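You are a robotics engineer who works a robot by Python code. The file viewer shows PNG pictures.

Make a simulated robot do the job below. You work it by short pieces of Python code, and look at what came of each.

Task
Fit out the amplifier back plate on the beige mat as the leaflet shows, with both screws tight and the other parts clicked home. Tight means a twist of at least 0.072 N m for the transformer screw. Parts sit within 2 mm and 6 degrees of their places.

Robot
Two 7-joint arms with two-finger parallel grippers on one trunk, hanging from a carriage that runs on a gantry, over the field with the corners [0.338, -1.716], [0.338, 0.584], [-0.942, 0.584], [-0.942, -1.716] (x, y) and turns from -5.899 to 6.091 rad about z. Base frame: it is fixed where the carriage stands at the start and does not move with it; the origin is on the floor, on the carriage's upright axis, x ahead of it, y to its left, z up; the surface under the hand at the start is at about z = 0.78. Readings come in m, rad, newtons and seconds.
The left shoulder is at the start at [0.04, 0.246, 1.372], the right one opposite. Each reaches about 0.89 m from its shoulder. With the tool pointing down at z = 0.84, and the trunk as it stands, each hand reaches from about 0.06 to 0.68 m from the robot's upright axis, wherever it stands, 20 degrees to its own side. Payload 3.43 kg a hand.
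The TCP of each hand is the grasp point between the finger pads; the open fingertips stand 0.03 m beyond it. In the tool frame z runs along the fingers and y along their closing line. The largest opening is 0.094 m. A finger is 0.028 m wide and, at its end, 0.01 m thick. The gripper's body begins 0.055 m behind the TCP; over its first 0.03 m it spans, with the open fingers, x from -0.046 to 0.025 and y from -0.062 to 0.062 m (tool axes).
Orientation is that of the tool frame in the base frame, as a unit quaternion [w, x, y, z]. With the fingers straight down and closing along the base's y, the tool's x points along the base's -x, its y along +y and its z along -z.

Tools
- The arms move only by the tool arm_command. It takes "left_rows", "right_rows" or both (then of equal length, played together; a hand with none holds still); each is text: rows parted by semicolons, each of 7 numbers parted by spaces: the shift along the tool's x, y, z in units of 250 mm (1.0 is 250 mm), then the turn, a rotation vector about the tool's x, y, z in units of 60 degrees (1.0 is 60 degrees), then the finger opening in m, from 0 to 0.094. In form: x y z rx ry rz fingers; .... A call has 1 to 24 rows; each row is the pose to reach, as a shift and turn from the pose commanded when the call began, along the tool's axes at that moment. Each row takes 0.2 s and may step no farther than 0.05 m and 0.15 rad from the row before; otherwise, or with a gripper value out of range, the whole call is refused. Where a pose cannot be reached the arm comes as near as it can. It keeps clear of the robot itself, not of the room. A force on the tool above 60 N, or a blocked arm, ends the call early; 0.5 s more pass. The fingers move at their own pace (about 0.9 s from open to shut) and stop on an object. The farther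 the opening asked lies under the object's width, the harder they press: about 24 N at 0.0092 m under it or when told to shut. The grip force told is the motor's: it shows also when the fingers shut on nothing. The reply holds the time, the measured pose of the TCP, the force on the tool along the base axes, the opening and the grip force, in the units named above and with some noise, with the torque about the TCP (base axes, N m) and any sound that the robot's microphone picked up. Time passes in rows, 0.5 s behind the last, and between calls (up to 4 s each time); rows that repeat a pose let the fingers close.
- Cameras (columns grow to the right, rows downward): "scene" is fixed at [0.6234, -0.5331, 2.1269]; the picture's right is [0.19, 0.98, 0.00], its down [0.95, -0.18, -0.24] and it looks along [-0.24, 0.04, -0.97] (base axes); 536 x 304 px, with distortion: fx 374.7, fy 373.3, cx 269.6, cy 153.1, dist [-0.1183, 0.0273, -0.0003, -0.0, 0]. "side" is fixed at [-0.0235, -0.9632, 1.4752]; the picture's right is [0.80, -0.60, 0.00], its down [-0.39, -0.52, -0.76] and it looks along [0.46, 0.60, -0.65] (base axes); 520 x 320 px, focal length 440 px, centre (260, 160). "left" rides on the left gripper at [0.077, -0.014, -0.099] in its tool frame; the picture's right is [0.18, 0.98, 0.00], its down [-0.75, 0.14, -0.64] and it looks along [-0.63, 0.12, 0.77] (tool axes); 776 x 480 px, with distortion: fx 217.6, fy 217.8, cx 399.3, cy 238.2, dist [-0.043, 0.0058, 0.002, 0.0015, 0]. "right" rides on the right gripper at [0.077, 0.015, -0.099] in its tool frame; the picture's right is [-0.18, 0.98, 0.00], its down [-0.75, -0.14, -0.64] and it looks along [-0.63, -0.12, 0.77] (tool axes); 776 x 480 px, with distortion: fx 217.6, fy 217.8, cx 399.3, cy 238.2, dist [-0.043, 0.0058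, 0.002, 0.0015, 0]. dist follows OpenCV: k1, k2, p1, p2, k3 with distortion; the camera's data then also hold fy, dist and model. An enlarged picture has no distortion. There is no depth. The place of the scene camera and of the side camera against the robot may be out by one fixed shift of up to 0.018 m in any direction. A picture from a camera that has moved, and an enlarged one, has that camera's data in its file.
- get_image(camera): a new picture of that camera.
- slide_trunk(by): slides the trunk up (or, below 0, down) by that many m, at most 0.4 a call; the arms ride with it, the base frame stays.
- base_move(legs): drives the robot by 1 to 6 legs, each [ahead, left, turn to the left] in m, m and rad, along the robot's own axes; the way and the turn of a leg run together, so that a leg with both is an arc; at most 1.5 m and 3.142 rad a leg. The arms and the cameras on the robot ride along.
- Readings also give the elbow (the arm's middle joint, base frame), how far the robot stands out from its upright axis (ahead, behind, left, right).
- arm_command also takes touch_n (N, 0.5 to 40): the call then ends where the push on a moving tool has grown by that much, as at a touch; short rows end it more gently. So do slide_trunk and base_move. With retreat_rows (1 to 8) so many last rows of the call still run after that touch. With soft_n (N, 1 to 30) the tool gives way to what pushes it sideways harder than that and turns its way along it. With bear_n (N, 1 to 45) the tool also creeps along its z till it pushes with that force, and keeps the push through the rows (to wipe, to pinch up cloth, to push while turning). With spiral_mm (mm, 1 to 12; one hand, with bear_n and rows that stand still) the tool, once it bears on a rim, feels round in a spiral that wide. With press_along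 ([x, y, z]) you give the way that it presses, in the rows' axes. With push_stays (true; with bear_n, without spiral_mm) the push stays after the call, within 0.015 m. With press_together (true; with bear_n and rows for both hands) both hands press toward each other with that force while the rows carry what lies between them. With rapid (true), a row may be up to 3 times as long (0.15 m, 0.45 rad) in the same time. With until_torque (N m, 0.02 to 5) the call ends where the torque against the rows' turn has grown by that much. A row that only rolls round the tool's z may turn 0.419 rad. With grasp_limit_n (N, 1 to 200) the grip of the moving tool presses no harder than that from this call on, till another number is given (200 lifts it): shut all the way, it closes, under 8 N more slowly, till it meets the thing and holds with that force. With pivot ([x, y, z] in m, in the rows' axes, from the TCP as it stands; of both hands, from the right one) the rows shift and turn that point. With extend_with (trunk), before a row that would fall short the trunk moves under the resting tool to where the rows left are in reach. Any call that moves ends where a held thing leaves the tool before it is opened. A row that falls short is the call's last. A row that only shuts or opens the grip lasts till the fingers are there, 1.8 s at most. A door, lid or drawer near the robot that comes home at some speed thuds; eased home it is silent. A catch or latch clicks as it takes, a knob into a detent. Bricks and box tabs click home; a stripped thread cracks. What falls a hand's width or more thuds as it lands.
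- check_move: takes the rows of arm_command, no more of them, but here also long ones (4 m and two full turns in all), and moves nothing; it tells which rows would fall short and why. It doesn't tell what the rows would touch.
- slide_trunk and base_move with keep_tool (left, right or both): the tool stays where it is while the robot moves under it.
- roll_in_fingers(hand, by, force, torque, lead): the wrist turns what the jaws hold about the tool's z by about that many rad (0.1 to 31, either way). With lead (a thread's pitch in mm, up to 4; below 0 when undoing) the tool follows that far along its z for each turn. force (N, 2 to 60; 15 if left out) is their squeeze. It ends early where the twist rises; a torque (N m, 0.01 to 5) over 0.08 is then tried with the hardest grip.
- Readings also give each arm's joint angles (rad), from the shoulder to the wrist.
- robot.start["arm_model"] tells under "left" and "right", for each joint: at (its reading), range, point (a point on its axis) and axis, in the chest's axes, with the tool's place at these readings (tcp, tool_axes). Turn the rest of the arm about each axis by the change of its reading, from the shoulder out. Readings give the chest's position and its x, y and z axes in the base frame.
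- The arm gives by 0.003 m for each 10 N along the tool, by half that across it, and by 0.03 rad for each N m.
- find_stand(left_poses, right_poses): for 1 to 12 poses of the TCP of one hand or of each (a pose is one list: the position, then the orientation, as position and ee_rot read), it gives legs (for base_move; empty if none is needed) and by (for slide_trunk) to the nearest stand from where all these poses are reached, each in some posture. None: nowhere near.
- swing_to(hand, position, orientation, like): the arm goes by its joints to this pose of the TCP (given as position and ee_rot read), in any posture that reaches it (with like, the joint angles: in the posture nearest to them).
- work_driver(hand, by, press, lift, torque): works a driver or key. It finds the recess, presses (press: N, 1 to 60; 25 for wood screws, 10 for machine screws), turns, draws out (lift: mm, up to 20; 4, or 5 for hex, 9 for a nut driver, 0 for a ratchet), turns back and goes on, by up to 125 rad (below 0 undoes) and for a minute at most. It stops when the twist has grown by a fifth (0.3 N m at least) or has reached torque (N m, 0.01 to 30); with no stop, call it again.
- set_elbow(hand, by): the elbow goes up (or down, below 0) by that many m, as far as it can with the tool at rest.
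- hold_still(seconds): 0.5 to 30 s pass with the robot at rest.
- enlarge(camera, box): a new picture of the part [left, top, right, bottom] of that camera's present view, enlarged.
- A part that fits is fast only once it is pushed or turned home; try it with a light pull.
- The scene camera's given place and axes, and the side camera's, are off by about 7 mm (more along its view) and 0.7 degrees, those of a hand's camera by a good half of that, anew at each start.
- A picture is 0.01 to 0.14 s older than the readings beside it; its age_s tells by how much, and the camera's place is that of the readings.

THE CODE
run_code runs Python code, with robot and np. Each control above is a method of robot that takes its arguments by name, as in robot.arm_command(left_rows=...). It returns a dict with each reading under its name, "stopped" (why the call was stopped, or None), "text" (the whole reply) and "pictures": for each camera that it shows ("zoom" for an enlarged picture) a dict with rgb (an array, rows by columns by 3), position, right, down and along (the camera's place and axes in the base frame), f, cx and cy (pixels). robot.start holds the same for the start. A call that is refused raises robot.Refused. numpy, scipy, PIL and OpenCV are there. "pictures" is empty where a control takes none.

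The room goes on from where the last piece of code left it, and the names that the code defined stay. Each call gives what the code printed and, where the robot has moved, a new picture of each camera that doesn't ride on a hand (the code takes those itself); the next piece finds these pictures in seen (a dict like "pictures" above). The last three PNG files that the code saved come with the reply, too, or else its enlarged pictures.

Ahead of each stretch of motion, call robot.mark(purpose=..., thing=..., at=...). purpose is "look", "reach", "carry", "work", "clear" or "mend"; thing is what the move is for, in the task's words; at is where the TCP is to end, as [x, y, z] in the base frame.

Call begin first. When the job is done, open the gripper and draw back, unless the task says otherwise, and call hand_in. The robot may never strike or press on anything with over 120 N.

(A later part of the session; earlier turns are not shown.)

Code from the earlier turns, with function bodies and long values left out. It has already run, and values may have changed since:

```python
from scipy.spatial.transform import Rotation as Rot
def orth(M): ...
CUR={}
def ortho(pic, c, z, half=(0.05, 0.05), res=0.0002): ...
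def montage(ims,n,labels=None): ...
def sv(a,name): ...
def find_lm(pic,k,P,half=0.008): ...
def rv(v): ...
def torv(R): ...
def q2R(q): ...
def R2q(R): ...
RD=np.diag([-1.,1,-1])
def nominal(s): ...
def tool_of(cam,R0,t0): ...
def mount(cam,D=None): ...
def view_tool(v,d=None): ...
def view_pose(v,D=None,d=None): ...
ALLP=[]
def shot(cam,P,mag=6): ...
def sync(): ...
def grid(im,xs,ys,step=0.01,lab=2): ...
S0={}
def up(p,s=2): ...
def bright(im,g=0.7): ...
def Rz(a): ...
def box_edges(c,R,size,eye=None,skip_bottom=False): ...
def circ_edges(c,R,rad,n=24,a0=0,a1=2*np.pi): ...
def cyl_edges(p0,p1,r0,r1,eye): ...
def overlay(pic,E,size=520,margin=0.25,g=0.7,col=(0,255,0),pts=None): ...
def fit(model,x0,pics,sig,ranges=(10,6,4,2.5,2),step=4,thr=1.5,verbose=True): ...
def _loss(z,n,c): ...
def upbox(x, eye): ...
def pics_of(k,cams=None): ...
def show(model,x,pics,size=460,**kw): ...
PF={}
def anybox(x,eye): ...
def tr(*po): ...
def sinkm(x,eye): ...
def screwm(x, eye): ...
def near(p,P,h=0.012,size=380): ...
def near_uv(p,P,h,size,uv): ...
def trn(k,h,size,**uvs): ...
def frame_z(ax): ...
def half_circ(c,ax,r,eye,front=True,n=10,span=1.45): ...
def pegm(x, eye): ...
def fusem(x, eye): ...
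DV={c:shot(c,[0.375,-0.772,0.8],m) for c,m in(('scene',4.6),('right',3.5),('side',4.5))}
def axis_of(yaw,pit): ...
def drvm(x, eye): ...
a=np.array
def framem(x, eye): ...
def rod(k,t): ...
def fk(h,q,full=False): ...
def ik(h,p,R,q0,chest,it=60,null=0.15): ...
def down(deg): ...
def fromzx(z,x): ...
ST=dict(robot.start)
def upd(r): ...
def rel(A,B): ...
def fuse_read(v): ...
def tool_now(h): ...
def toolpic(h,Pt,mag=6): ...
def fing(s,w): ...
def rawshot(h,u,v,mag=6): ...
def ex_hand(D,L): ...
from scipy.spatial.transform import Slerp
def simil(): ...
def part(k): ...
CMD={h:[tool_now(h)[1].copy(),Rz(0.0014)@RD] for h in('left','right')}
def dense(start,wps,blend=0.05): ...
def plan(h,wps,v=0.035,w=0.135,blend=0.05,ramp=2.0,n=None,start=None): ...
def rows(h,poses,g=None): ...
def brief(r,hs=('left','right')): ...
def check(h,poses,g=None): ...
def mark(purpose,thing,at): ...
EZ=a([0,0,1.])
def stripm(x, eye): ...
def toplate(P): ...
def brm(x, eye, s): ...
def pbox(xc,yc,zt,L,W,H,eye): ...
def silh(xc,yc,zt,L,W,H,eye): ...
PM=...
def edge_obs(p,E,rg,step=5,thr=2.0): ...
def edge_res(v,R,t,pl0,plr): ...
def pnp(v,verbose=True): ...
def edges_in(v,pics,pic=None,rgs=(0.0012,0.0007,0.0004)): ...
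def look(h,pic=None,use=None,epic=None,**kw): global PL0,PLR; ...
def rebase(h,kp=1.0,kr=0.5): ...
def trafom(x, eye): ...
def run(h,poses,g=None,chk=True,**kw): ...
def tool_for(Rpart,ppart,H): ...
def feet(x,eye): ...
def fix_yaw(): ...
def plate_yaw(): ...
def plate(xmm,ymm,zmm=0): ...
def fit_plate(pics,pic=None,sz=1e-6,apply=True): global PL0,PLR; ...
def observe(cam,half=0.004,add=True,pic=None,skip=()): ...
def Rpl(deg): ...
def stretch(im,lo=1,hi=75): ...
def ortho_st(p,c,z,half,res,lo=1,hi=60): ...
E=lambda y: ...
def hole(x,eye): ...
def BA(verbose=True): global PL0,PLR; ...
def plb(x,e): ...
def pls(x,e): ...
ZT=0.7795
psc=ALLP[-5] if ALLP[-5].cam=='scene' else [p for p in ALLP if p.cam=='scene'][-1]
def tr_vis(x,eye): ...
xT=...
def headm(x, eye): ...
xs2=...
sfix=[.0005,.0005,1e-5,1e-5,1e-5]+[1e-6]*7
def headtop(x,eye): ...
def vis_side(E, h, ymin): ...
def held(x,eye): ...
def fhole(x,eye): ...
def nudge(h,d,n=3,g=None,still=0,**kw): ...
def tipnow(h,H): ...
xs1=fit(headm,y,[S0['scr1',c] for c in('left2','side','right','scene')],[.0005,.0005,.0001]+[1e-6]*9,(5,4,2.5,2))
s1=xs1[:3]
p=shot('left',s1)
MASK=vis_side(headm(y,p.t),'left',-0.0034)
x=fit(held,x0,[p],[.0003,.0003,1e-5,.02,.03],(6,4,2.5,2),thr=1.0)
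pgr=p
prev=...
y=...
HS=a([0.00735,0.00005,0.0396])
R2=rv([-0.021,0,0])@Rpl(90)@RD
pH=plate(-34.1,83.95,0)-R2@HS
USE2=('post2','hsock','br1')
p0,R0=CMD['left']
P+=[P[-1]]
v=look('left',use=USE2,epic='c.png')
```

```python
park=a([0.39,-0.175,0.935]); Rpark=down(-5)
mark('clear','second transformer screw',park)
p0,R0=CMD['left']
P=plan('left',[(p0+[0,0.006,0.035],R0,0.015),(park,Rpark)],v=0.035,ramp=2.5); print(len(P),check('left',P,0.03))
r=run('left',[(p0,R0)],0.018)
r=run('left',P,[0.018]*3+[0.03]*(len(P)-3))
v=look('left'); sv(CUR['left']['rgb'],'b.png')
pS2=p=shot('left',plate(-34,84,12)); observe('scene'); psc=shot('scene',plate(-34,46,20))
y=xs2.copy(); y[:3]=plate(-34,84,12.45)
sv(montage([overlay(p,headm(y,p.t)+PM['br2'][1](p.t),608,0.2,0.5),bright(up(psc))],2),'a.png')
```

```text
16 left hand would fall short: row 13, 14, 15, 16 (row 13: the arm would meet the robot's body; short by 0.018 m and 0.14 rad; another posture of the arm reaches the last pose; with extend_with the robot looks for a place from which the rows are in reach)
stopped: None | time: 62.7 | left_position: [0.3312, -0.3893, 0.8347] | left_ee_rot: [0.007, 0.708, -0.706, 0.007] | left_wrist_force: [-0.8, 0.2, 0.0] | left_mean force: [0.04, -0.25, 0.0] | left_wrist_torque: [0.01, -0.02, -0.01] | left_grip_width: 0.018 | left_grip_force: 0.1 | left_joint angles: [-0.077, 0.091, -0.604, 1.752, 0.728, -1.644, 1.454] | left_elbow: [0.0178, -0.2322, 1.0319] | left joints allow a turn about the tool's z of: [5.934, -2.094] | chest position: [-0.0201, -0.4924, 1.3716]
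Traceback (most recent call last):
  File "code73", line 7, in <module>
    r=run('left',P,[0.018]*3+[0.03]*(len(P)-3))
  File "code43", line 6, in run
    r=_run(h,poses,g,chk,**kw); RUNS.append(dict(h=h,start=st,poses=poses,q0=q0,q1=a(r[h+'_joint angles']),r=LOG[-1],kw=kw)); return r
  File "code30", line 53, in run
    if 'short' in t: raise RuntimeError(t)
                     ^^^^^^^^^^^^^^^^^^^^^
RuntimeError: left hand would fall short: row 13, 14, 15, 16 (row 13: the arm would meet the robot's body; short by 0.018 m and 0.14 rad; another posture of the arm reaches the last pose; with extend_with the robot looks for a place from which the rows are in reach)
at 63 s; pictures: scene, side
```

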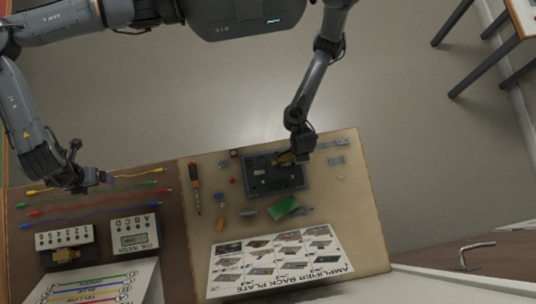

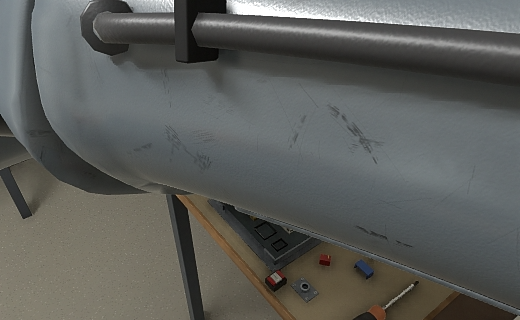

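```python
p0,R0=CMD['left']
for pk,d in(([0.39,-0.175,0.935],20),([0.43,-0.19,0.92],0),([0.46,-0.19,0.93],0),([0.46,-0.21,0.94],0),([0.42,-0.19,0.90],15),([0.49,-0.21,0.94],0)):
    P=plan('left',[(p0+[0,0.006,0.035],R0,0.015),(a(pk),down(d))],v=0.035,ramp=2.5); print(pk,d,len(P),check('left',P,0.03)[:170])
xd=fit(drvm,part('drv'),list(DV.values()),[1e-5,.001,.001,.02,.03,.0005,.001,.001],(5,4,2.5,2))
dax=axis_of(*xd[3:5]); dtip=xd[:3]; dend=dtip-dax*0.2045; print('end',dend,dax)
Rdrv=fromzx(dax,EZ); pdrv=dend+dax*0.035; print(pdrv)
p0,R0=CMD['right']
for via in([0.20,-0.80,0.93],[0.22,-0.85,0.95]):
    W=[(a(via),Slerp([0,1],Rot.from_matrix([R0,Rdrv]))(0.8).as_matrix()),(pdrv-dax*0.085,Rdrv)]
    print(np.degrees(np.linalg.norm(torv(Rdrv@R0.T))),torv(Rdrv@R0.T),check('right',W+[(pdrv,Rdrv)],0.06))
```

```text
[0.39, -0.175, 0.935] 20 13 left hand would fall short: row 12, 13 (row 12: the arm would meet the robot's body; short by 0.008 m and 0.035 rad; another posture of the arm reaches the last pose; wit
[0.43, -0.19, 0.92] 0 16 left hand would fall short: row 14, 15, 16 (row 14: the arm would meet the robot's body; short by 0.017 m and 0.105 rad; another posture of the arm reaches the last pose;
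[0.46, -0.19, 0.93] 0 16 left hand would fall short: row 14, 15, 16 (row 14: the arm would meet the robot's body; short by 0.019 m and 0.105 rad; another posture of the arm reaches the last pose;
[0.46, -0.21, 0.94] 0 16 left hand would fall short: row 14, 15, 16 (row 14: the arm would meet the robot's body; short by 0.019 m and 0.122 rad; another posture of the arm reaches the last pose;
[0.42, -0.19, 0.9] 15 14 every row is in reach
[0.49, -0.21, 0.94] 0 16 left hand would fall short: row 14, 15, 16 (row 14: the arm would meet the robot's body; short by 0.01 m and 0.052 rad; another posture of the arm reaches the last pose; 
fit [ 0.4753 -0.7694  0.7844  0.0049 -0.0625  0.0028  0.0165  0.0137] med 0.47 n 295
end [ 0.2712 -0.7704  0.7971] [ 0.998   0.0049 -0.0625]
[ 0.3062 -0.7703  0.7949]
179.8542240831595 [ 2.1492  0.0068 -2.2879] every row is in reach
179.8542240831595 [ 2.1492  0.0068 -2.2879] every row is in reach
at 63 s; pictures: scene, side
```

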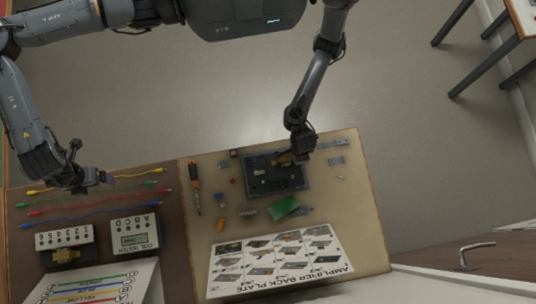

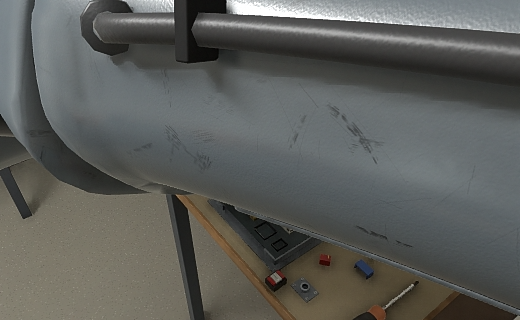

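```python
park=a([0.42,-0.19,0.90]); Rpark=down(15)
mark('clear','second transformer screw',park)
p0,R0=CMD['left']
P=plan('left',[(p0+[0,0.006,0.035],R0,0.015),(park,Rpark)],v=0.035,ramp=2.5)
# finger corners against the transformer's end wall (plate y=75.3, top 53)
for p,R in P[:7]:
    c=toplate(a([p+R@[sx*0.0148,sy*0.025,0.03] for sx in(-1,1) for sy in(-1,1)])); print(np.round([c[:,1].min(),c[:,2].min()],1),end=' ')
assert all(toplate(a([p+R@[sx*0.0148,sy*0.025,0.0] for sx in(-1,1) for sy in(-1,1)]))[:,1].min()>76.5 for p,R in P)
r=run('left',P,[0.018]*6+[0.03]*(len(P)-6))
v=look('left'); sv(CUR['left']['rgb'],'b.png')
pS2=p=shot('left',plate(-34,84,12)); observe('scene'); psc=shot('scene',plate(-34,46,20))
y=xs2.copy(); y[:3]=plate(-34,84,12.45)
sv(montage([bright(up(psc))[:,200:808],overlay(p,headm(y,p.t)+PM['br2'][1](p.t),608,0.2,0.5)],2),'a.png')
```

```text
[77.9 14.5] [81.7 33.6] [93.9 45.3] [109.6  48.2] [125.6  51.2] [141.9  54.2] [158.6  57.3] stopped: None | time: 66.4 | left_position: [0.4199, -0.1902, 0.9016] | left_ee_rot: [-0.003, -0.13, 0.992, 0.0] | left_wrist_force: [0.0, 0.7, -0.1] | left_wrist_torque: [0.02, -0.03, 0.01] | left_grip_width: 0.03 | left_grip_force: 0.0 | left_joint angles: [0.051, -0.017, 0.18, 1.765, -0.106, -1.817, 0.183] | left_elbow: [0.0669, -0.2452, 1.0366] | left joints allow a turn about the tool's z of: [0.0, -3.665] | chest position: [-0.02, -0.4924, 1.3718]
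left {'F3': [0.1, -0.32], 'P1': [0.38, -0.51], 'P2': [0.51, -0.5], 'P3': [0.44, -0.74]}
pnp d [ 0.6   0.4   0.5   0.05  0.38 -0.65] sd [0.8  0.79 0.46 0.16 0.16 0.31] res {'F3': 0.3, 'P1': 0.5, 'P2': 0.5, 'P3': 0.3}
tool [ 0.4198 -0.1891  0.9009] plate [ 54.68 292.02 105.62] rot vs down [0.0006 0.0045 0.2615] | vs CMD [-0.19  0.86  0.94] [ 0.1  4.5 -0.3]
at 66 s; pictures: scene, side, b.png, a.png
```

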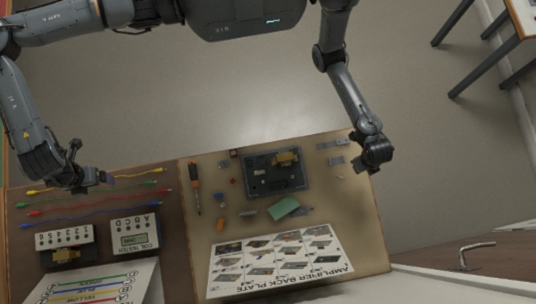

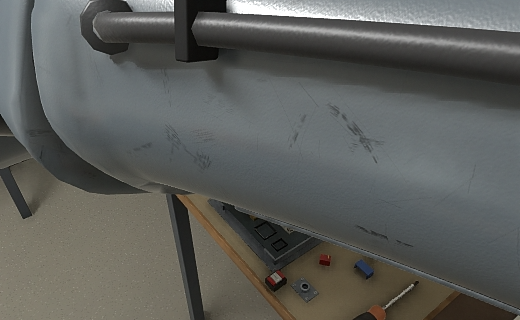

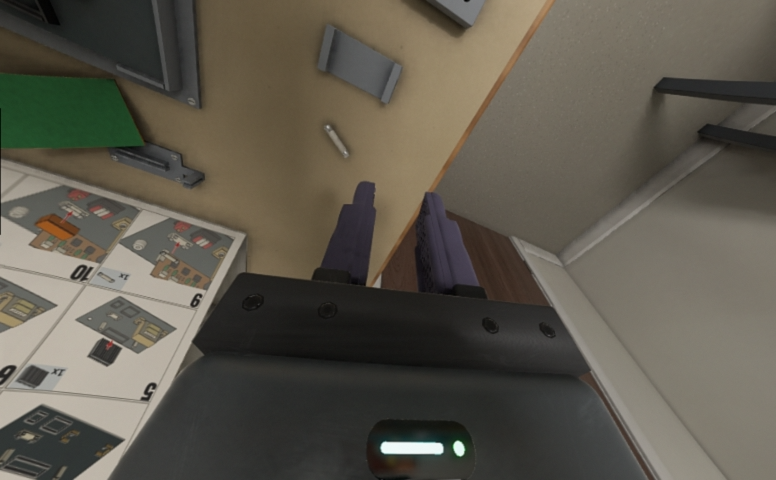

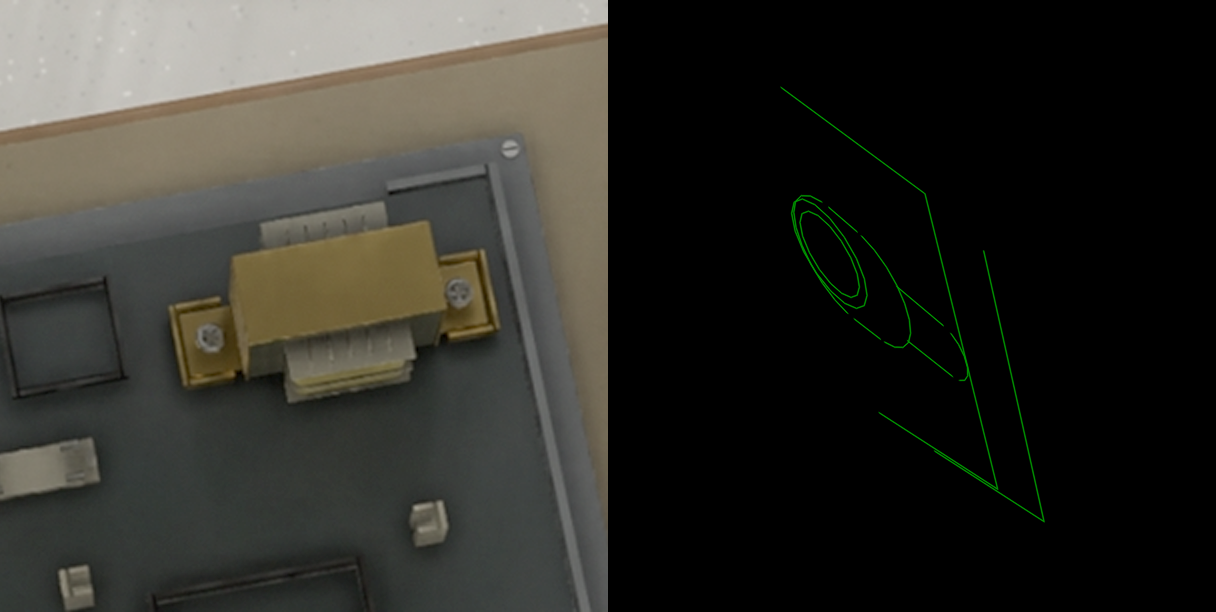

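```python
for k,yy in(('H1',8),('H2',84)):
    y=xs2.copy(); y[:3]=plate(-34,yy,12.45); z=fit(headtop,y,[psc],sfix,(3,2.5,2),step=2,verbose=False); print(k,toplate(z[:3]))
v=look('right'); DV['right2']=shot('right',[0.365,-0.77,0.795],3.2); dh=shot('right',[0.29,-0.77,0.795],6)
xd=fit(drvm,xd,list(DV.values())+[dh],[1e-5,.001,.001,.02,.03,.0005,.001,.001],(5,4,2.5,2))
dax=axis_of(*xd[3:5]); dtip=xd[:3]
pe=shot('scene',[0.26,-0.77,0.78])
A=[grid(*ortho(p,[0.255,-0.77],ZT,(0.03,0.04),0.00015),step=0.005) for p in(pe,dh)]
E=drvm(xd,dh.t)+circ_edges(dtip-dax*0.2045,frame_z(dax),0.008)+circ_edges(dtip-dax*0.187,frame_z(dax),0.0165)
sv(montage(A+[overlay(dh,E[2:],400,0.1)],3),'a.png')
pt=shot('right',dtip); sv(overlay(pt,[(dtip,dtip-dax*0.02)]+circ_edges(dtip,frame_z(dax),0.001),500,0.3),'b.png')
sv(CUR['right']['rgb'],'c.png')
```

```text
H1 [-33.8147   8.4375  12.45  ]
H2 [-33.5418  83.9981  12.45  ]
right {'F4': [-0.8, -0.2], 'G1': [-0.56, 0.11], 'G2': [-0.54, -0.01], 'G3': [-0.56, -0.03], 'G4': [-0.58, 0.1], 'P1': [-0.73, -0.85], 'P2': [-0.79, -0.84]}
pnp d [ 0.3  -0.32  0.91  0.62  0.17 -0.03] sd [0.51 0.63 0.28 0.25 0.21 0.35] res {'F4': 0.6, 'G1': 0.2, 'G2': 0.4, 'G3': 0.4, 'G4': 0.2, 'P1': 0.5, 'P2': 0.4}
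tool [ 0.362  -1.014   1.0898] plate [  -3.54 -532.81  294.44] rot vs down [-0.0004 -0.001   0.0012] | vs CMD [ 0.12 -0.14 -0.19] [-0.4 -1.  -0.2]
fit [ 0.4753 -0.7695  0.7843  0.0036 -0.0623  0.0028  0.0169  0.0137] med 0.48 n 541
at 66 s; pictures: a.png, b.png, c.png
```

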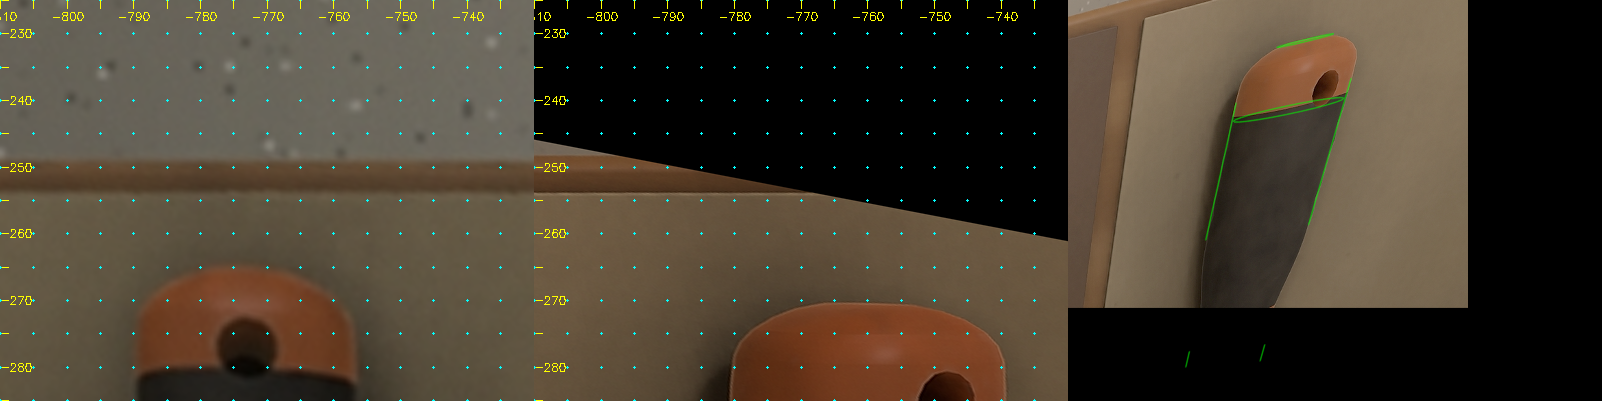

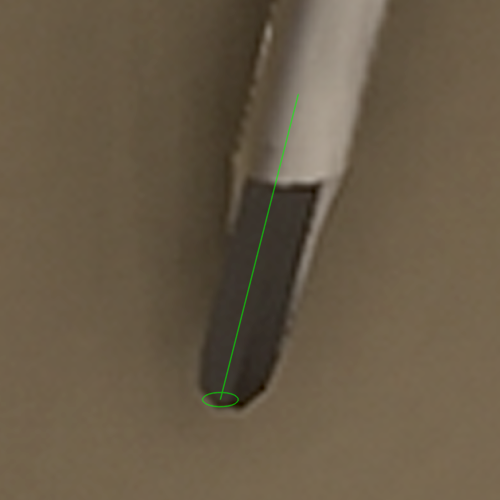

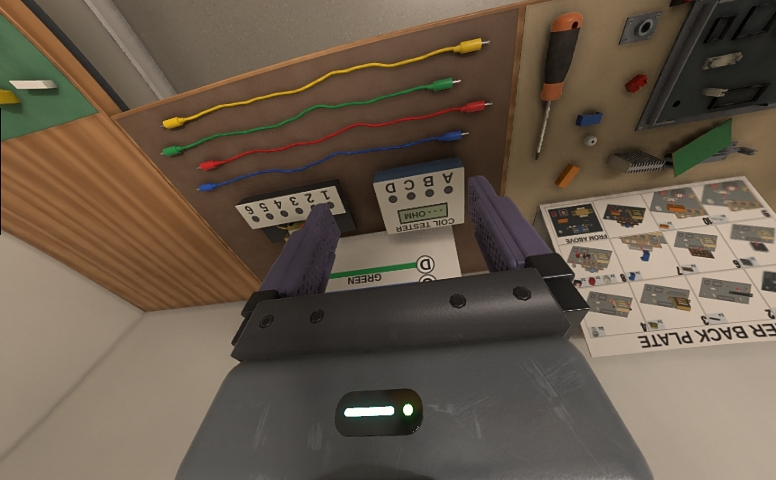

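```python
def simq(h,poses,q=None,sub=2):
    q=a(ST[h+'_joint angles']) if q is None else q; ch=a(ST['chest position']); out=[]; Rc=orth(a(ST['chest axes']).T)
    for p,R in poses:
        q,e,mg=ik(h,Rc.T@(p-ch),Rc.T@R,q,np.zeros(3),it=6,null=0); out.append((q,e,ch+Rc@fk(h,q,True)[2][3]))
    return out
dtip=xd[:3]+dax*0.0007; LD=0.2058; dend=dtip-dax*LD
Rdrv=fromzx(dax,-EZ); pdrv=dend+dax*0.027+0.0015*EZ; print(dend,pdrv)
p0,R0=CMD['right']; sl=Slerp([0,1],Rot.from_matrix([R0,Rdrv]))
pre=pdrv+[-0.035,0,0.014]
P=plan('right',[(a([0.235,-0.772,0.86]),sl(0.93).as_matrix(),0.04),(pre,Rdrv)],v=0.035,ramp=3); print(len(P),check('right',P,0.055))
for q,e,el in simq('right',P)[::3]+simq('right',P)[-1:]: print(np.round(q,2),round(e,3),el)
w1=plate(-34,8,12.5+6+179); w2=plate(-34,84,12.5+6+179)
seq=P[2::3]+[P[-1],(pdrv,Rdrv),(pdrv+[-0.02,0,0.09],Rdrv),(w1+[0,-0.1,0.07],RD),(w1+[0,0,0.06],RD),(w1,RD),(w1+[0,0,0.06],RD),(w2+[0,0,0.06],RD),(w2,RD)]
print(check('right',seq,0.05))
S=simq('right',P+plan('right',seq[-8:],start=P[-1],blend=0)); print([(np.round(q,2),round(e,3),el) for q,e,el in S[-1:]])
```

```text
[ 0.2706 -0.7702  0.7971] [ 0.2976 -0.7701  0.7969]
15 every row is in reach
[-0.45  1.8   0.21  1.87 -1.25  0.12  1.96] 0.0 [ 0.0849 -1.0668  1.4336]
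[-0.49  1.1   0.52  2.15 -1.44 -0.46  1.82] 0.0 [-0.0212 -1.0479  1.2365]
[-0.78  0.35  0.53  2.31 -0.72 -0.66  0.81] 0.0 [-0.1796 -0.8712  1.1307]
[-0.9  -0.05  0.31  2.09 -0.3  -0.02  0.11] 0.0 [-0.2271 -0.7328  1.1384]
[-0.75 -0.08  0.21  1.63 -0.26  0.58 -0.08] 0.0 [-0.1888 -0.7175  1.1043]
[-0.67 -0.06  0.2   1.5  -0.26  0.67 -0.1 ] 0.0 [-0.1666 -0.7234  1.088 ]
right hand would fall short: row 9, 10, 11, 12, 13, 14 (row 9: joint 5 at its end (1 is at the shoulder); short by 0.107 m and 0.593 rad; another posture of the arm reaches the last pose; with extend_with the robot looks for a place from which the rows are in reach)
[(array([ 0.26, -0.4 , -0.29,  1.59,  1.47, -0.13, -2.01]), np.float64(0.783), array([ 0.1291, -0.5979,  1.0817]))]
at 66 s; pictures: scene, side
```

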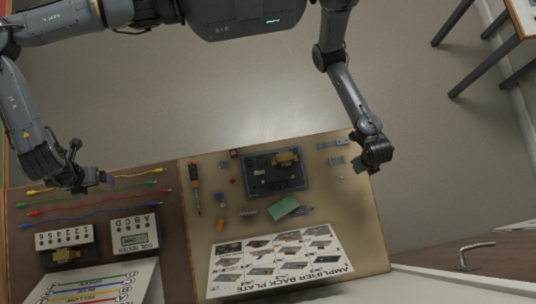

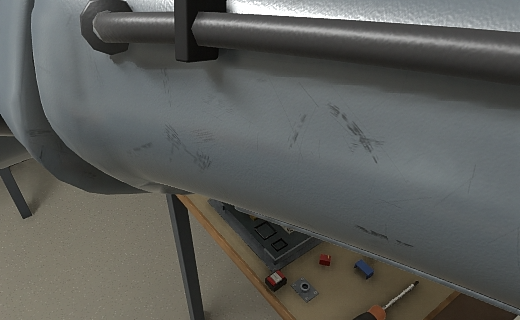

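```python
def manifold(h,p,R,q0,ch,n=40,step=0.12):
    q,e,mg=ik(h,p,R,q0,ch,it=80,null=0.1); out=[]
    if e>1e-3: return out
    for sgn in(-1,1):
        qq=q.copy(); prev=None; L=[]
        for i in range(n):
            pc,Rc,Pj,A=fk(h,qq,True); J=np.vstack([np.cross(A,pc-Pj).T,A.T]); nv=np.linalg.svd(J)[2][-1]
            nv=nv*(np.sign(nv@prev) if prev is not None else sgn*np.sign(nv[1])); prev=nv
            qq,e,mg=ik(h,p,R,qq+step*nv,ch,it=4,null=0)
            if e>1e-3 or mg.min()<1e-4: break
            L.append((qq,ch+fk(h,qq,True)[2][3]))
        out=L[::-1]+[(q,ch+fk(h,q,True)[2][3])] if sgn<0 else out+L
    return out
ch=a(ST['chest position'])
rng=np.random.default_rng(0)
def families(h,p,R,ch,n=25):
    F=[]
    for i in range(n):
        q0=a([rng.uniform(-0.8,1),rng.uniform(0,1.9),rng.uniform(-1.5,0.6),rng.uniform(1,2.2),rng.uniform(-1.3,1.3),rng.uniform(-1.9,0.8),rng.uniform(-2.5,2.5)])
        q,e,mg=ik(h,p,R,q0,ch,it=60,null=0.1)
        if e>1e-3 or any(min(np.abs(q-x[0]).max() for x in f)<0.15 for f in F): continue
        m=manifold(h,p,R,q,ch)
        if m: F.append(m)
    return F
for dz in(0,0.12):
    for f in families('right',w2,RD,ch+[0,0,dz]):
        print('dz',dz,len(f))
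        for q,el in f[::max(1,len(f)//7)]+f[-1:]: print('   ',np.round(q,2),np.round(el,3))
```

```text
dz 0 10
    [ 1.98 -0.38 -2.35  1.71 -0.61  0.27 -2.65] [ 0.31  -0.593  1.474]
    [ 1.94 -0.34 -2.3   1.7  -0.69  0.24 -2.69] [ 0.318 -0.603  1.463]
    [ 1.89 -0.31 -2.25  1.69 -0.77  0.22 -2.73] [ 0.326 -0.613  1.452]
    [ 1.84 -0.27 -2.2   1.68 -0.84  0.19 -2.77] [ 0.333 -0.623  1.439]
    [ 1.79 -0.24 -2.15  1.67 -0.92  0.15 -2.81] [ 0.339 -0.632  1.425]
    [ 1.74 -0.21 -2.1   1.66 -0.99  0.12 -2.85] [ 0.344 -0.641  1.411]
    [ 1.69 -0.19 -2.05  1.65 -1.06  0.08 -2.89] [ 0.347 -0.649  1.395]
    [ 1.63 -0.16 -2.    1.63 -1.13  0.04 -2.92] [ 0.35  -0.656  1.38 ]
    [ 1.58 -0.14 -1.94  1.62 -1.2  -0.01 -2.95] [ 0.351 -0.662  1.363]
    [ 1.52 -0.12 -1.88  1.61 -1.27 -0.06 -2.98] [ 0.352 -0.667  1.347]
    [ 1.52 -0.12 -1.88  1.61 -1.27 -0.06 -2.98] [ 0.352 -0.667  1.347]
dz 0.12 32
    [ 0.22 -0.33 -0.46  1.26 -1.41 -1.77  1.93] [ 0.115 -0.615  1.189]
    [ 0.17 -0.27 -0.54  1.37 -1.06 -1.73  1.64] [ 0.1   -0.632  1.179]
    [ 0.14 -0.22 -0.63  1.44 -0.7  -1.71  1.35] [ 0.09  -0.647  1.172]
    [ 0.13 -0.18 -0.73  1.48 -0.33 -1.7   1.07] [ 0.086 -0.659  1.168]
    [ 0.14 -0.15 -0.83  1.5   0.05 -1.7   0.8 ] [ 0.088 -0.665  1.167]
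    [ 0.17 -0.14 -0.93  1.48  0.43 -1.71  0.52] [ 0.096 -0.665  1.168]
    [ 0.22 -0.16 -1.02  1.42  0.8  -1.72  0.23] [ 0.108 -0.658  1.173]
    [ 0.28 -0.2  -1.09  1.34  1.16 -1.74 -0.05] [ 0.123 -0.645  1.181]
    [ 0.32 -0.23 -1.13  1.25  1.42 -1.77 -0.27] [ 0.135 -0.632  1.19 ]
dz 0.12 5
    [ 1.12 -0.11 -1.79  1.3  -1.28 -0.38  2.98] [ 0.317 -0.67   1.341]
    [ 1.07 -0.1  -1.73  1.29 -1.33 -0.45  2.94] [ 0.311 -0.673  1.328]
    [ 1.02 -0.09 -1.66  1.27 -1.37 -0.51  2.91] [ 0.304 -0.676  1.316]
    [ 0.98 -0.09 -1.59  1.26 -1.41 -0.57  2.87] [ 0.297 -0.677  1.304]
    [ 0.93 -0.09 -1.51  1.24 -1.45 -0.64  2.84] [ 0.289 -0.678  1.293]
    [ 0.93 -0.09 -1.51  1.24 -1.45 -0.64  2.84] [ 0.289 -0.678  1.293]
at 66 s; pictures: none, as the robot has not moved
```

```python
mark('reach','screwdriver',pdrv)
r=run('right',P,0.055)
observe('right',add=False); sv(CUR['right']['rgb'],'a.png'); print(tool_now('right'),CMD['right'])
observe('scene'); observe('side'); pe=shot('scene',[0.27,-0.77,0.80],5)
Rt,tt=tool_now('right')
def hand_edges(Rt,tt,w):
    E=[]
    for s in(-1,1): E+=box_edges(tt+Rt@[0,s*(w/2+0.0058),0.016],Rt,[0.028,0.01,0.028])
    return E+box_edges(tt+Rt@[0,0,-0.065],Rt,[0.048,0.104,0.02])
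sv(overlay(pe,hand_edges(Rt,tt,0.055)+drvm(xd,pe.t)[2:],800,0.15),'b.png')
```

```text
stopped: None | time: 70.0 | right_position: [0.2648, -0.7696, 0.8105] | right_ee_rot: [0.685, -0.002, 0.729, 0.002] | right_wrist_force: [-0.5, 0.3, 0.8] | right_wrist_torque: [-0.03, -0.01, 0.0] | right_grip_width: 0.055 | right_grip_force: 0.1 | right_joint angles: [-0.684, 0.023, 0.068, 1.508, -0.056, 0.682, 0.023] | right_elbow: [-0.168, -0.7459, 1.0895] | right joints allow a turn about the tool's z of: [1.571, -3.84] | chest position: [-0.0201, -0.4924, 1.3715]
(array([[-0.0628, -0.0021,  0.998 ],
       [-0.0003,  1.    ,  0.0021],
       [-0.998 , -0.0002, -0.0628]]), array([ 0.2637, -0.7689,  0.8099])) [array([ 0.2626, -0.7701,  0.8109]), array([[-0.0622, -0.0036,  0.9981],
       [-0.0002,  1.    ,  0.0036],
       [-0.9981, -0.    , -0.0622]])]
at 70 s; pictures: scene, side, a.png, b.png
```

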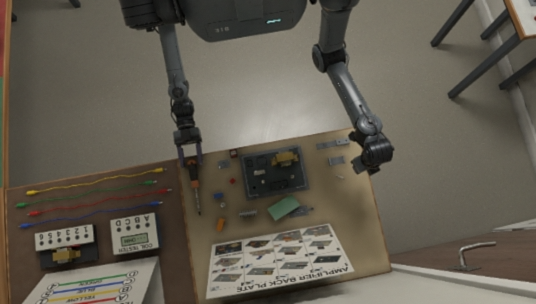

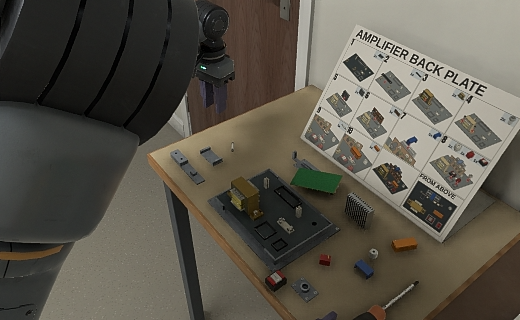

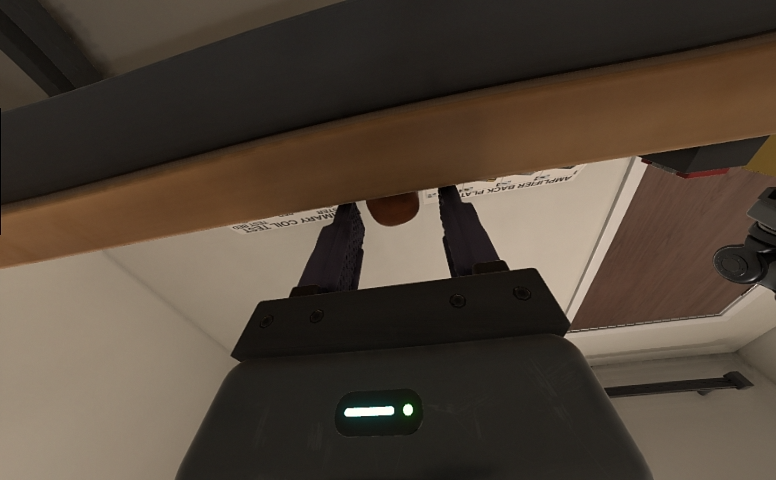

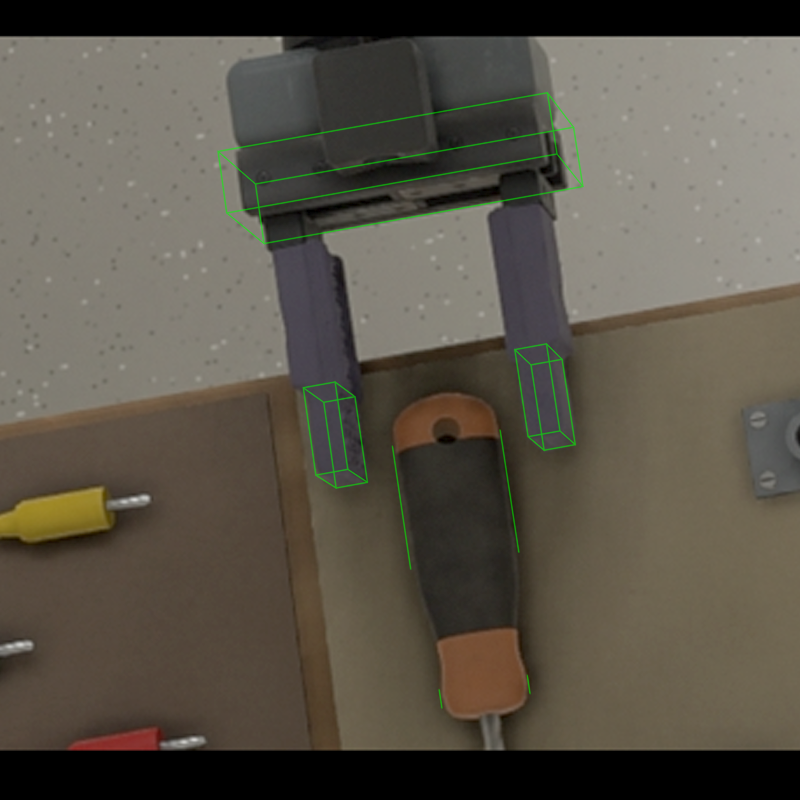

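```python
pside0=shot('side',plate(-34,25,15))
CMD['right'][0]+=[0.0008,0.0004,-0.0003]
P=plan('right',[(pdrv+[-0.012,0,0.001],Rdrv,0.008),(pdrv,Rdrv)],v=0.008,ramp=2); print(len(P))
r=run('right',P,0.046,touch_n=8)
observe('right',add=False); Rt,tt=tool_now('right'); print(tt,pdrv,torv(Rt@Rdrv.T))
pe=shot('scene',[0.29,-0.77,0.80],5); ps=shot('side',[0.33,-0.76,0.80],5)
sv(montage([overlay(p,hand_edges(Rt,tt,0.046)+drvm(xd,p.t)[2:],700,0.1) for p in(pe,ps)],2),'a.png')
y=xs2.copy(); y[:3]=plate(-34,8,12.45)
sv(overlay(pside0,headtop(y,0)+PM['br1'][1](pside0.t)+tr_vis(xT,pside0.t),800,0.1),'b.png')
```

```text
7
stopped: None | time: 72.1 | right_position: [0.2972, -0.7694, 0.7972] | right_ee_rot: [0.684, -0.002, 0.729, 0.001] | right_wrist_force: [-0.3, -1.1, 0.0] | right_wrist_torque: [-0.01, 0.02, 0.0] | right_grip_width: 0.0459 | right_grip_force: 0.0 | right_joint angles: [-0.588, 0.028, 0.065, 1.429, -0.054, 0.667, 0.023] | right_elbow: [-0.1406, -0.7511, 1.0733] | right joints allow a turn about the tool's z of: [1.745, -3.84] | chest position: [-0.0199, -0.4924, 1.3715]
[ 0.297 -0.77   0.797] [ 0.2976 -0.7701  0.7969] [-0.0009  0.0013 -0.0004]
at 72 s; pictures: scene, side, a.png, b.png
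```

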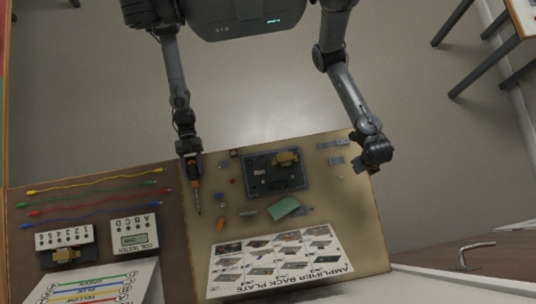

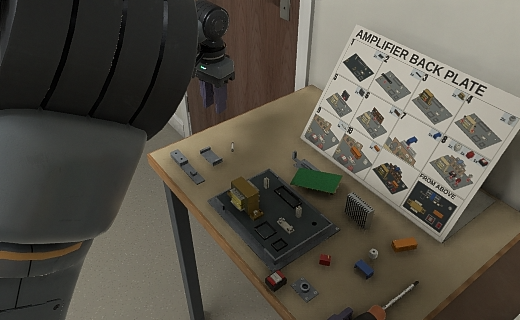

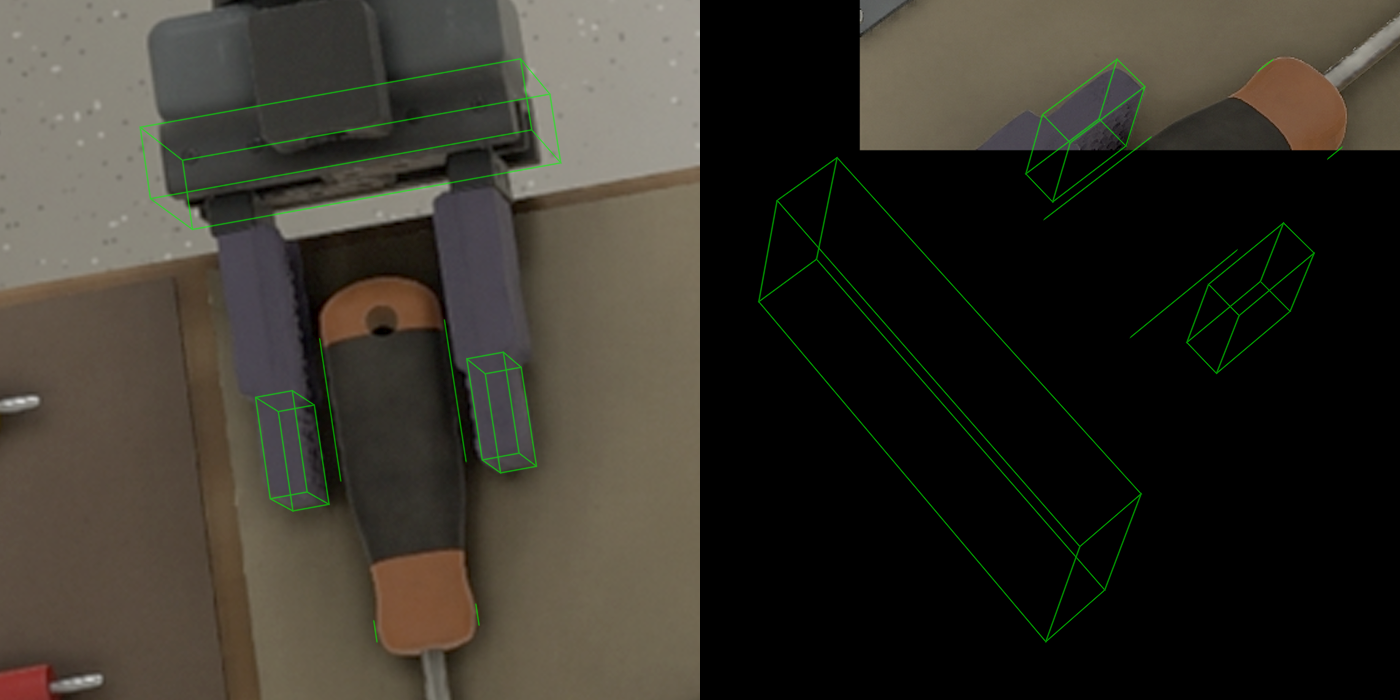

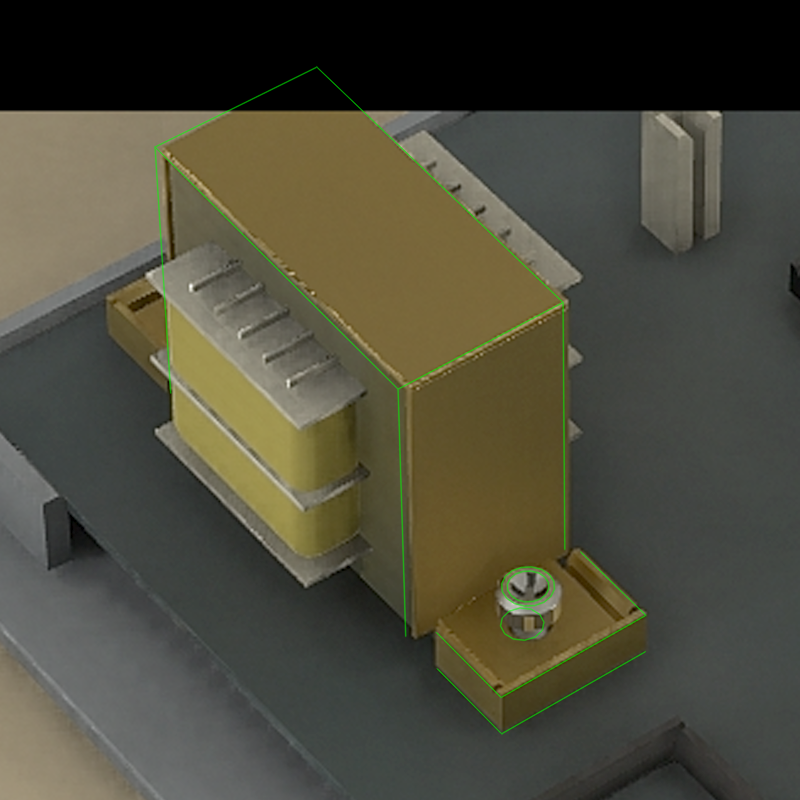

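```python
r=run('right',[(pdrv,Rdrv)],0.0,grasp_limit_n=200)
dg=[shot('scene',[0.39,-0.77,0.79],5),shot('side',[0.42,-0.77,0.79],5)]
xdg=fit(drvm,xd,dg,[1e-5,.002,.002,.02,.03,1e-5,1e-5,1e-5],(6,4,2.5,2))
assert 0.028<r['right_grip_width']<0.036
def ride(r,before):
    c0,A0=before; c1,A1=a(r['chest position']),orth(a(r['chest axes']).T); Rr=A1@A0.T
    for h in CMD: CMD[h]=[c1+Rr@(CMD[h][0]-c0),Rr@CMD[h][1]]
def chest(): return a(ST['chest position']),orth(a(ST['chest axes']).T)
mark('carry','screwdriver',w1)
b=chest(); r=upd(robot.slide_trunk(by=0.09)); ride(r,b); brief(r)
observe('right',add=False); sv(CUR['right']['rgb'],'a.png'); print(tool_now('right')[1],CMD['right'][0])
```

```text
stopped: None | time: 73.3 | right_position: [0.2969, -0.7692, 0.7971] | right_ee_rot: [0.685, -0.001, 0.729, 0.0] | right_wrist_force: [0.9, 0.7, -0.2] | right_mean force: [-0.28, 0.04, 0.02] | right_wrist_torque: [-0.02, -0.02, 0.02] | right_grip_width: 0.0332 | right_grip_force: 24.1 | right_joint angles: [-0.588, 0.03, 0.065, 1.428, -0.054, 0.667, 0.023] | right_elbow: [-0.1406, -0.7511, 1.0733] | right joints allow a turn about the tool's z of: [1.745, -3.84] | chest position: [-0.0201, -0.4924, 1.3715]
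fit [ 0.4753 -0.7687  0.7832  0.0114 -0.0713  0.0028  0.0169  0.0137] med 0.22 n 168
stopped: None | time: 75.0 | left_position: [0.4193, -0.1906, 0.9901] | left_ee_rot: [-0.003, -0.131, 0.991, 0.0] | left_wrist_force: [-0.3, 0.8, 1.3] | left_wrist_torque: [0.0, 0.03, 0.02] | left_grip_width: 0.03 | left_grip_force: 0.0 | left_joint angles: [0.052, -0.026, 0.194, 1.765, -0.148, -1.817, 0.213] | left_elbow: [0.0693, -0.2498, 1.1247] | right_position: [0.2946, -0.7712, 0.886] | right_ee_rot: [0.684, -0.001, 0.73, 0.0] | right_wrist_force: [0.4, 0.0, -0.7] | right_wrist_torque: [0.01, 0.08, 0.01] | right_grip_width: 0.0332 | right_grip_force: 23.8 | right_joint angles: [-0.588, 0.031, 0.059, 1.426, -0.047, 0.667, 0.026] | right_elbow: [-0.1414, -0.7529, 1.1646] | chest position: [-0.0204, -0.4923, 1.4615]
[ 0.2951 -0.7707  0.8853] [ 0.2972 -0.77    0.8869]
at 75 s; pictures: scene, side, a.png
```

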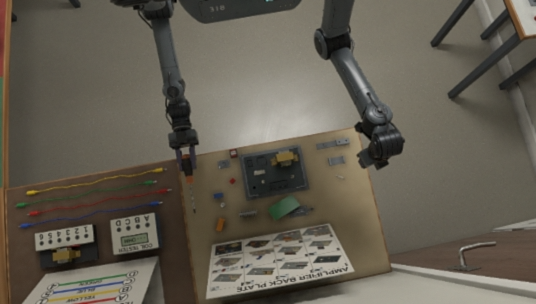

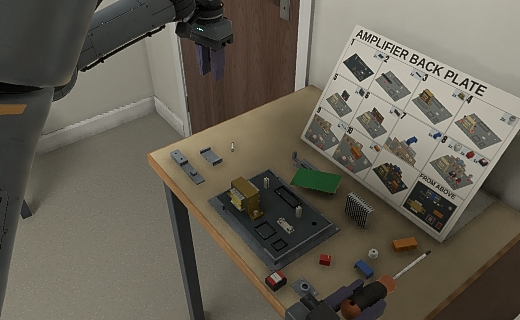

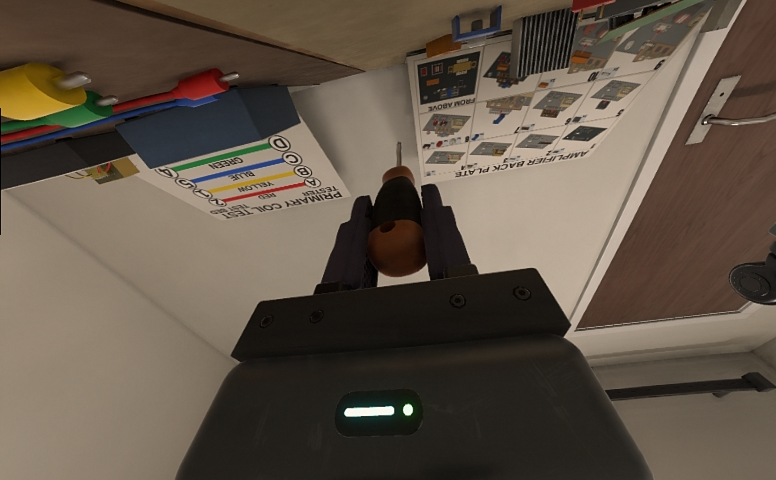

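```python
Rt,tt=tool_now('right')
HD=a([0.0025,0.0005,0.179])
dp=[shot('right',tt+Rt@[0,0,0.11],6),shot('scene',tt+Rt@[0,0,0.11],6),shot('side',tt+Rt@[0,0,0.12],5)]
def drvh(x,eye): # tip xyz in the tool, slope x,y ; uses RT_,TT_
    t=TT_+RT_@x[:3]; ax=RT_@a([x[3],x[4],1.]); ax/=np.linalg.norm(ax)
    return cyl_edges(t-ax*0.06,t-ax*0.017,0.0029,0.0029,eye)+cyl_edges(t-ax*0.114,t-ax*0.108,0.0135,0.0135,eye)+half_circ(t-ax*x[5],ax,0.0029,eye,n=3,span=0.8)
RT_,TT_=Rt,tt
pt0=shot  # black/bright boundary of the shaft on the table, from the stored pictures
def bnd(x,eye): return half_circ(dtip-dax*x[0],dax,0.0029,eye,n=3,span=0.8)
xb_=fit(bnd,[0.0155],[pt,DV['side'],DV['scene']],[.001],(5,3,2),step=2)
xh=fit(drvh,np.r_[HD,0.008,0.005,xb_[0]],dp,[.003,.003,.001,.03,.03,1e-6],(14,8,5,3,2))
ims=[overlay(p,drvh(xh,p.t)+circ_edges(tt+Rt@xh[:3],Rt,0.0008),520,0.1) for p in dp]
sv(montage(ims,3),'a.png')
pc1=shot('right',PF['clip'][:3]-0.007*EZ); pc2=shot('right',part('pcb')[:3]); 
sv(montage([bright(pc1.rgb,0.6),bright(pc2.rgb,0.5)],2),'b.png')
sv(bright(up(rawshot('right',520,95,5),1.8),0.6),'c.png')
```

```text
fit [0.0162] med 0.49 n 13
fit [0.0032 0.0011 0.1802 0.0205 0.0112 0.0162] med 0.35 n 113
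at 75 s; pictures: a.png, b.png, c.png
```

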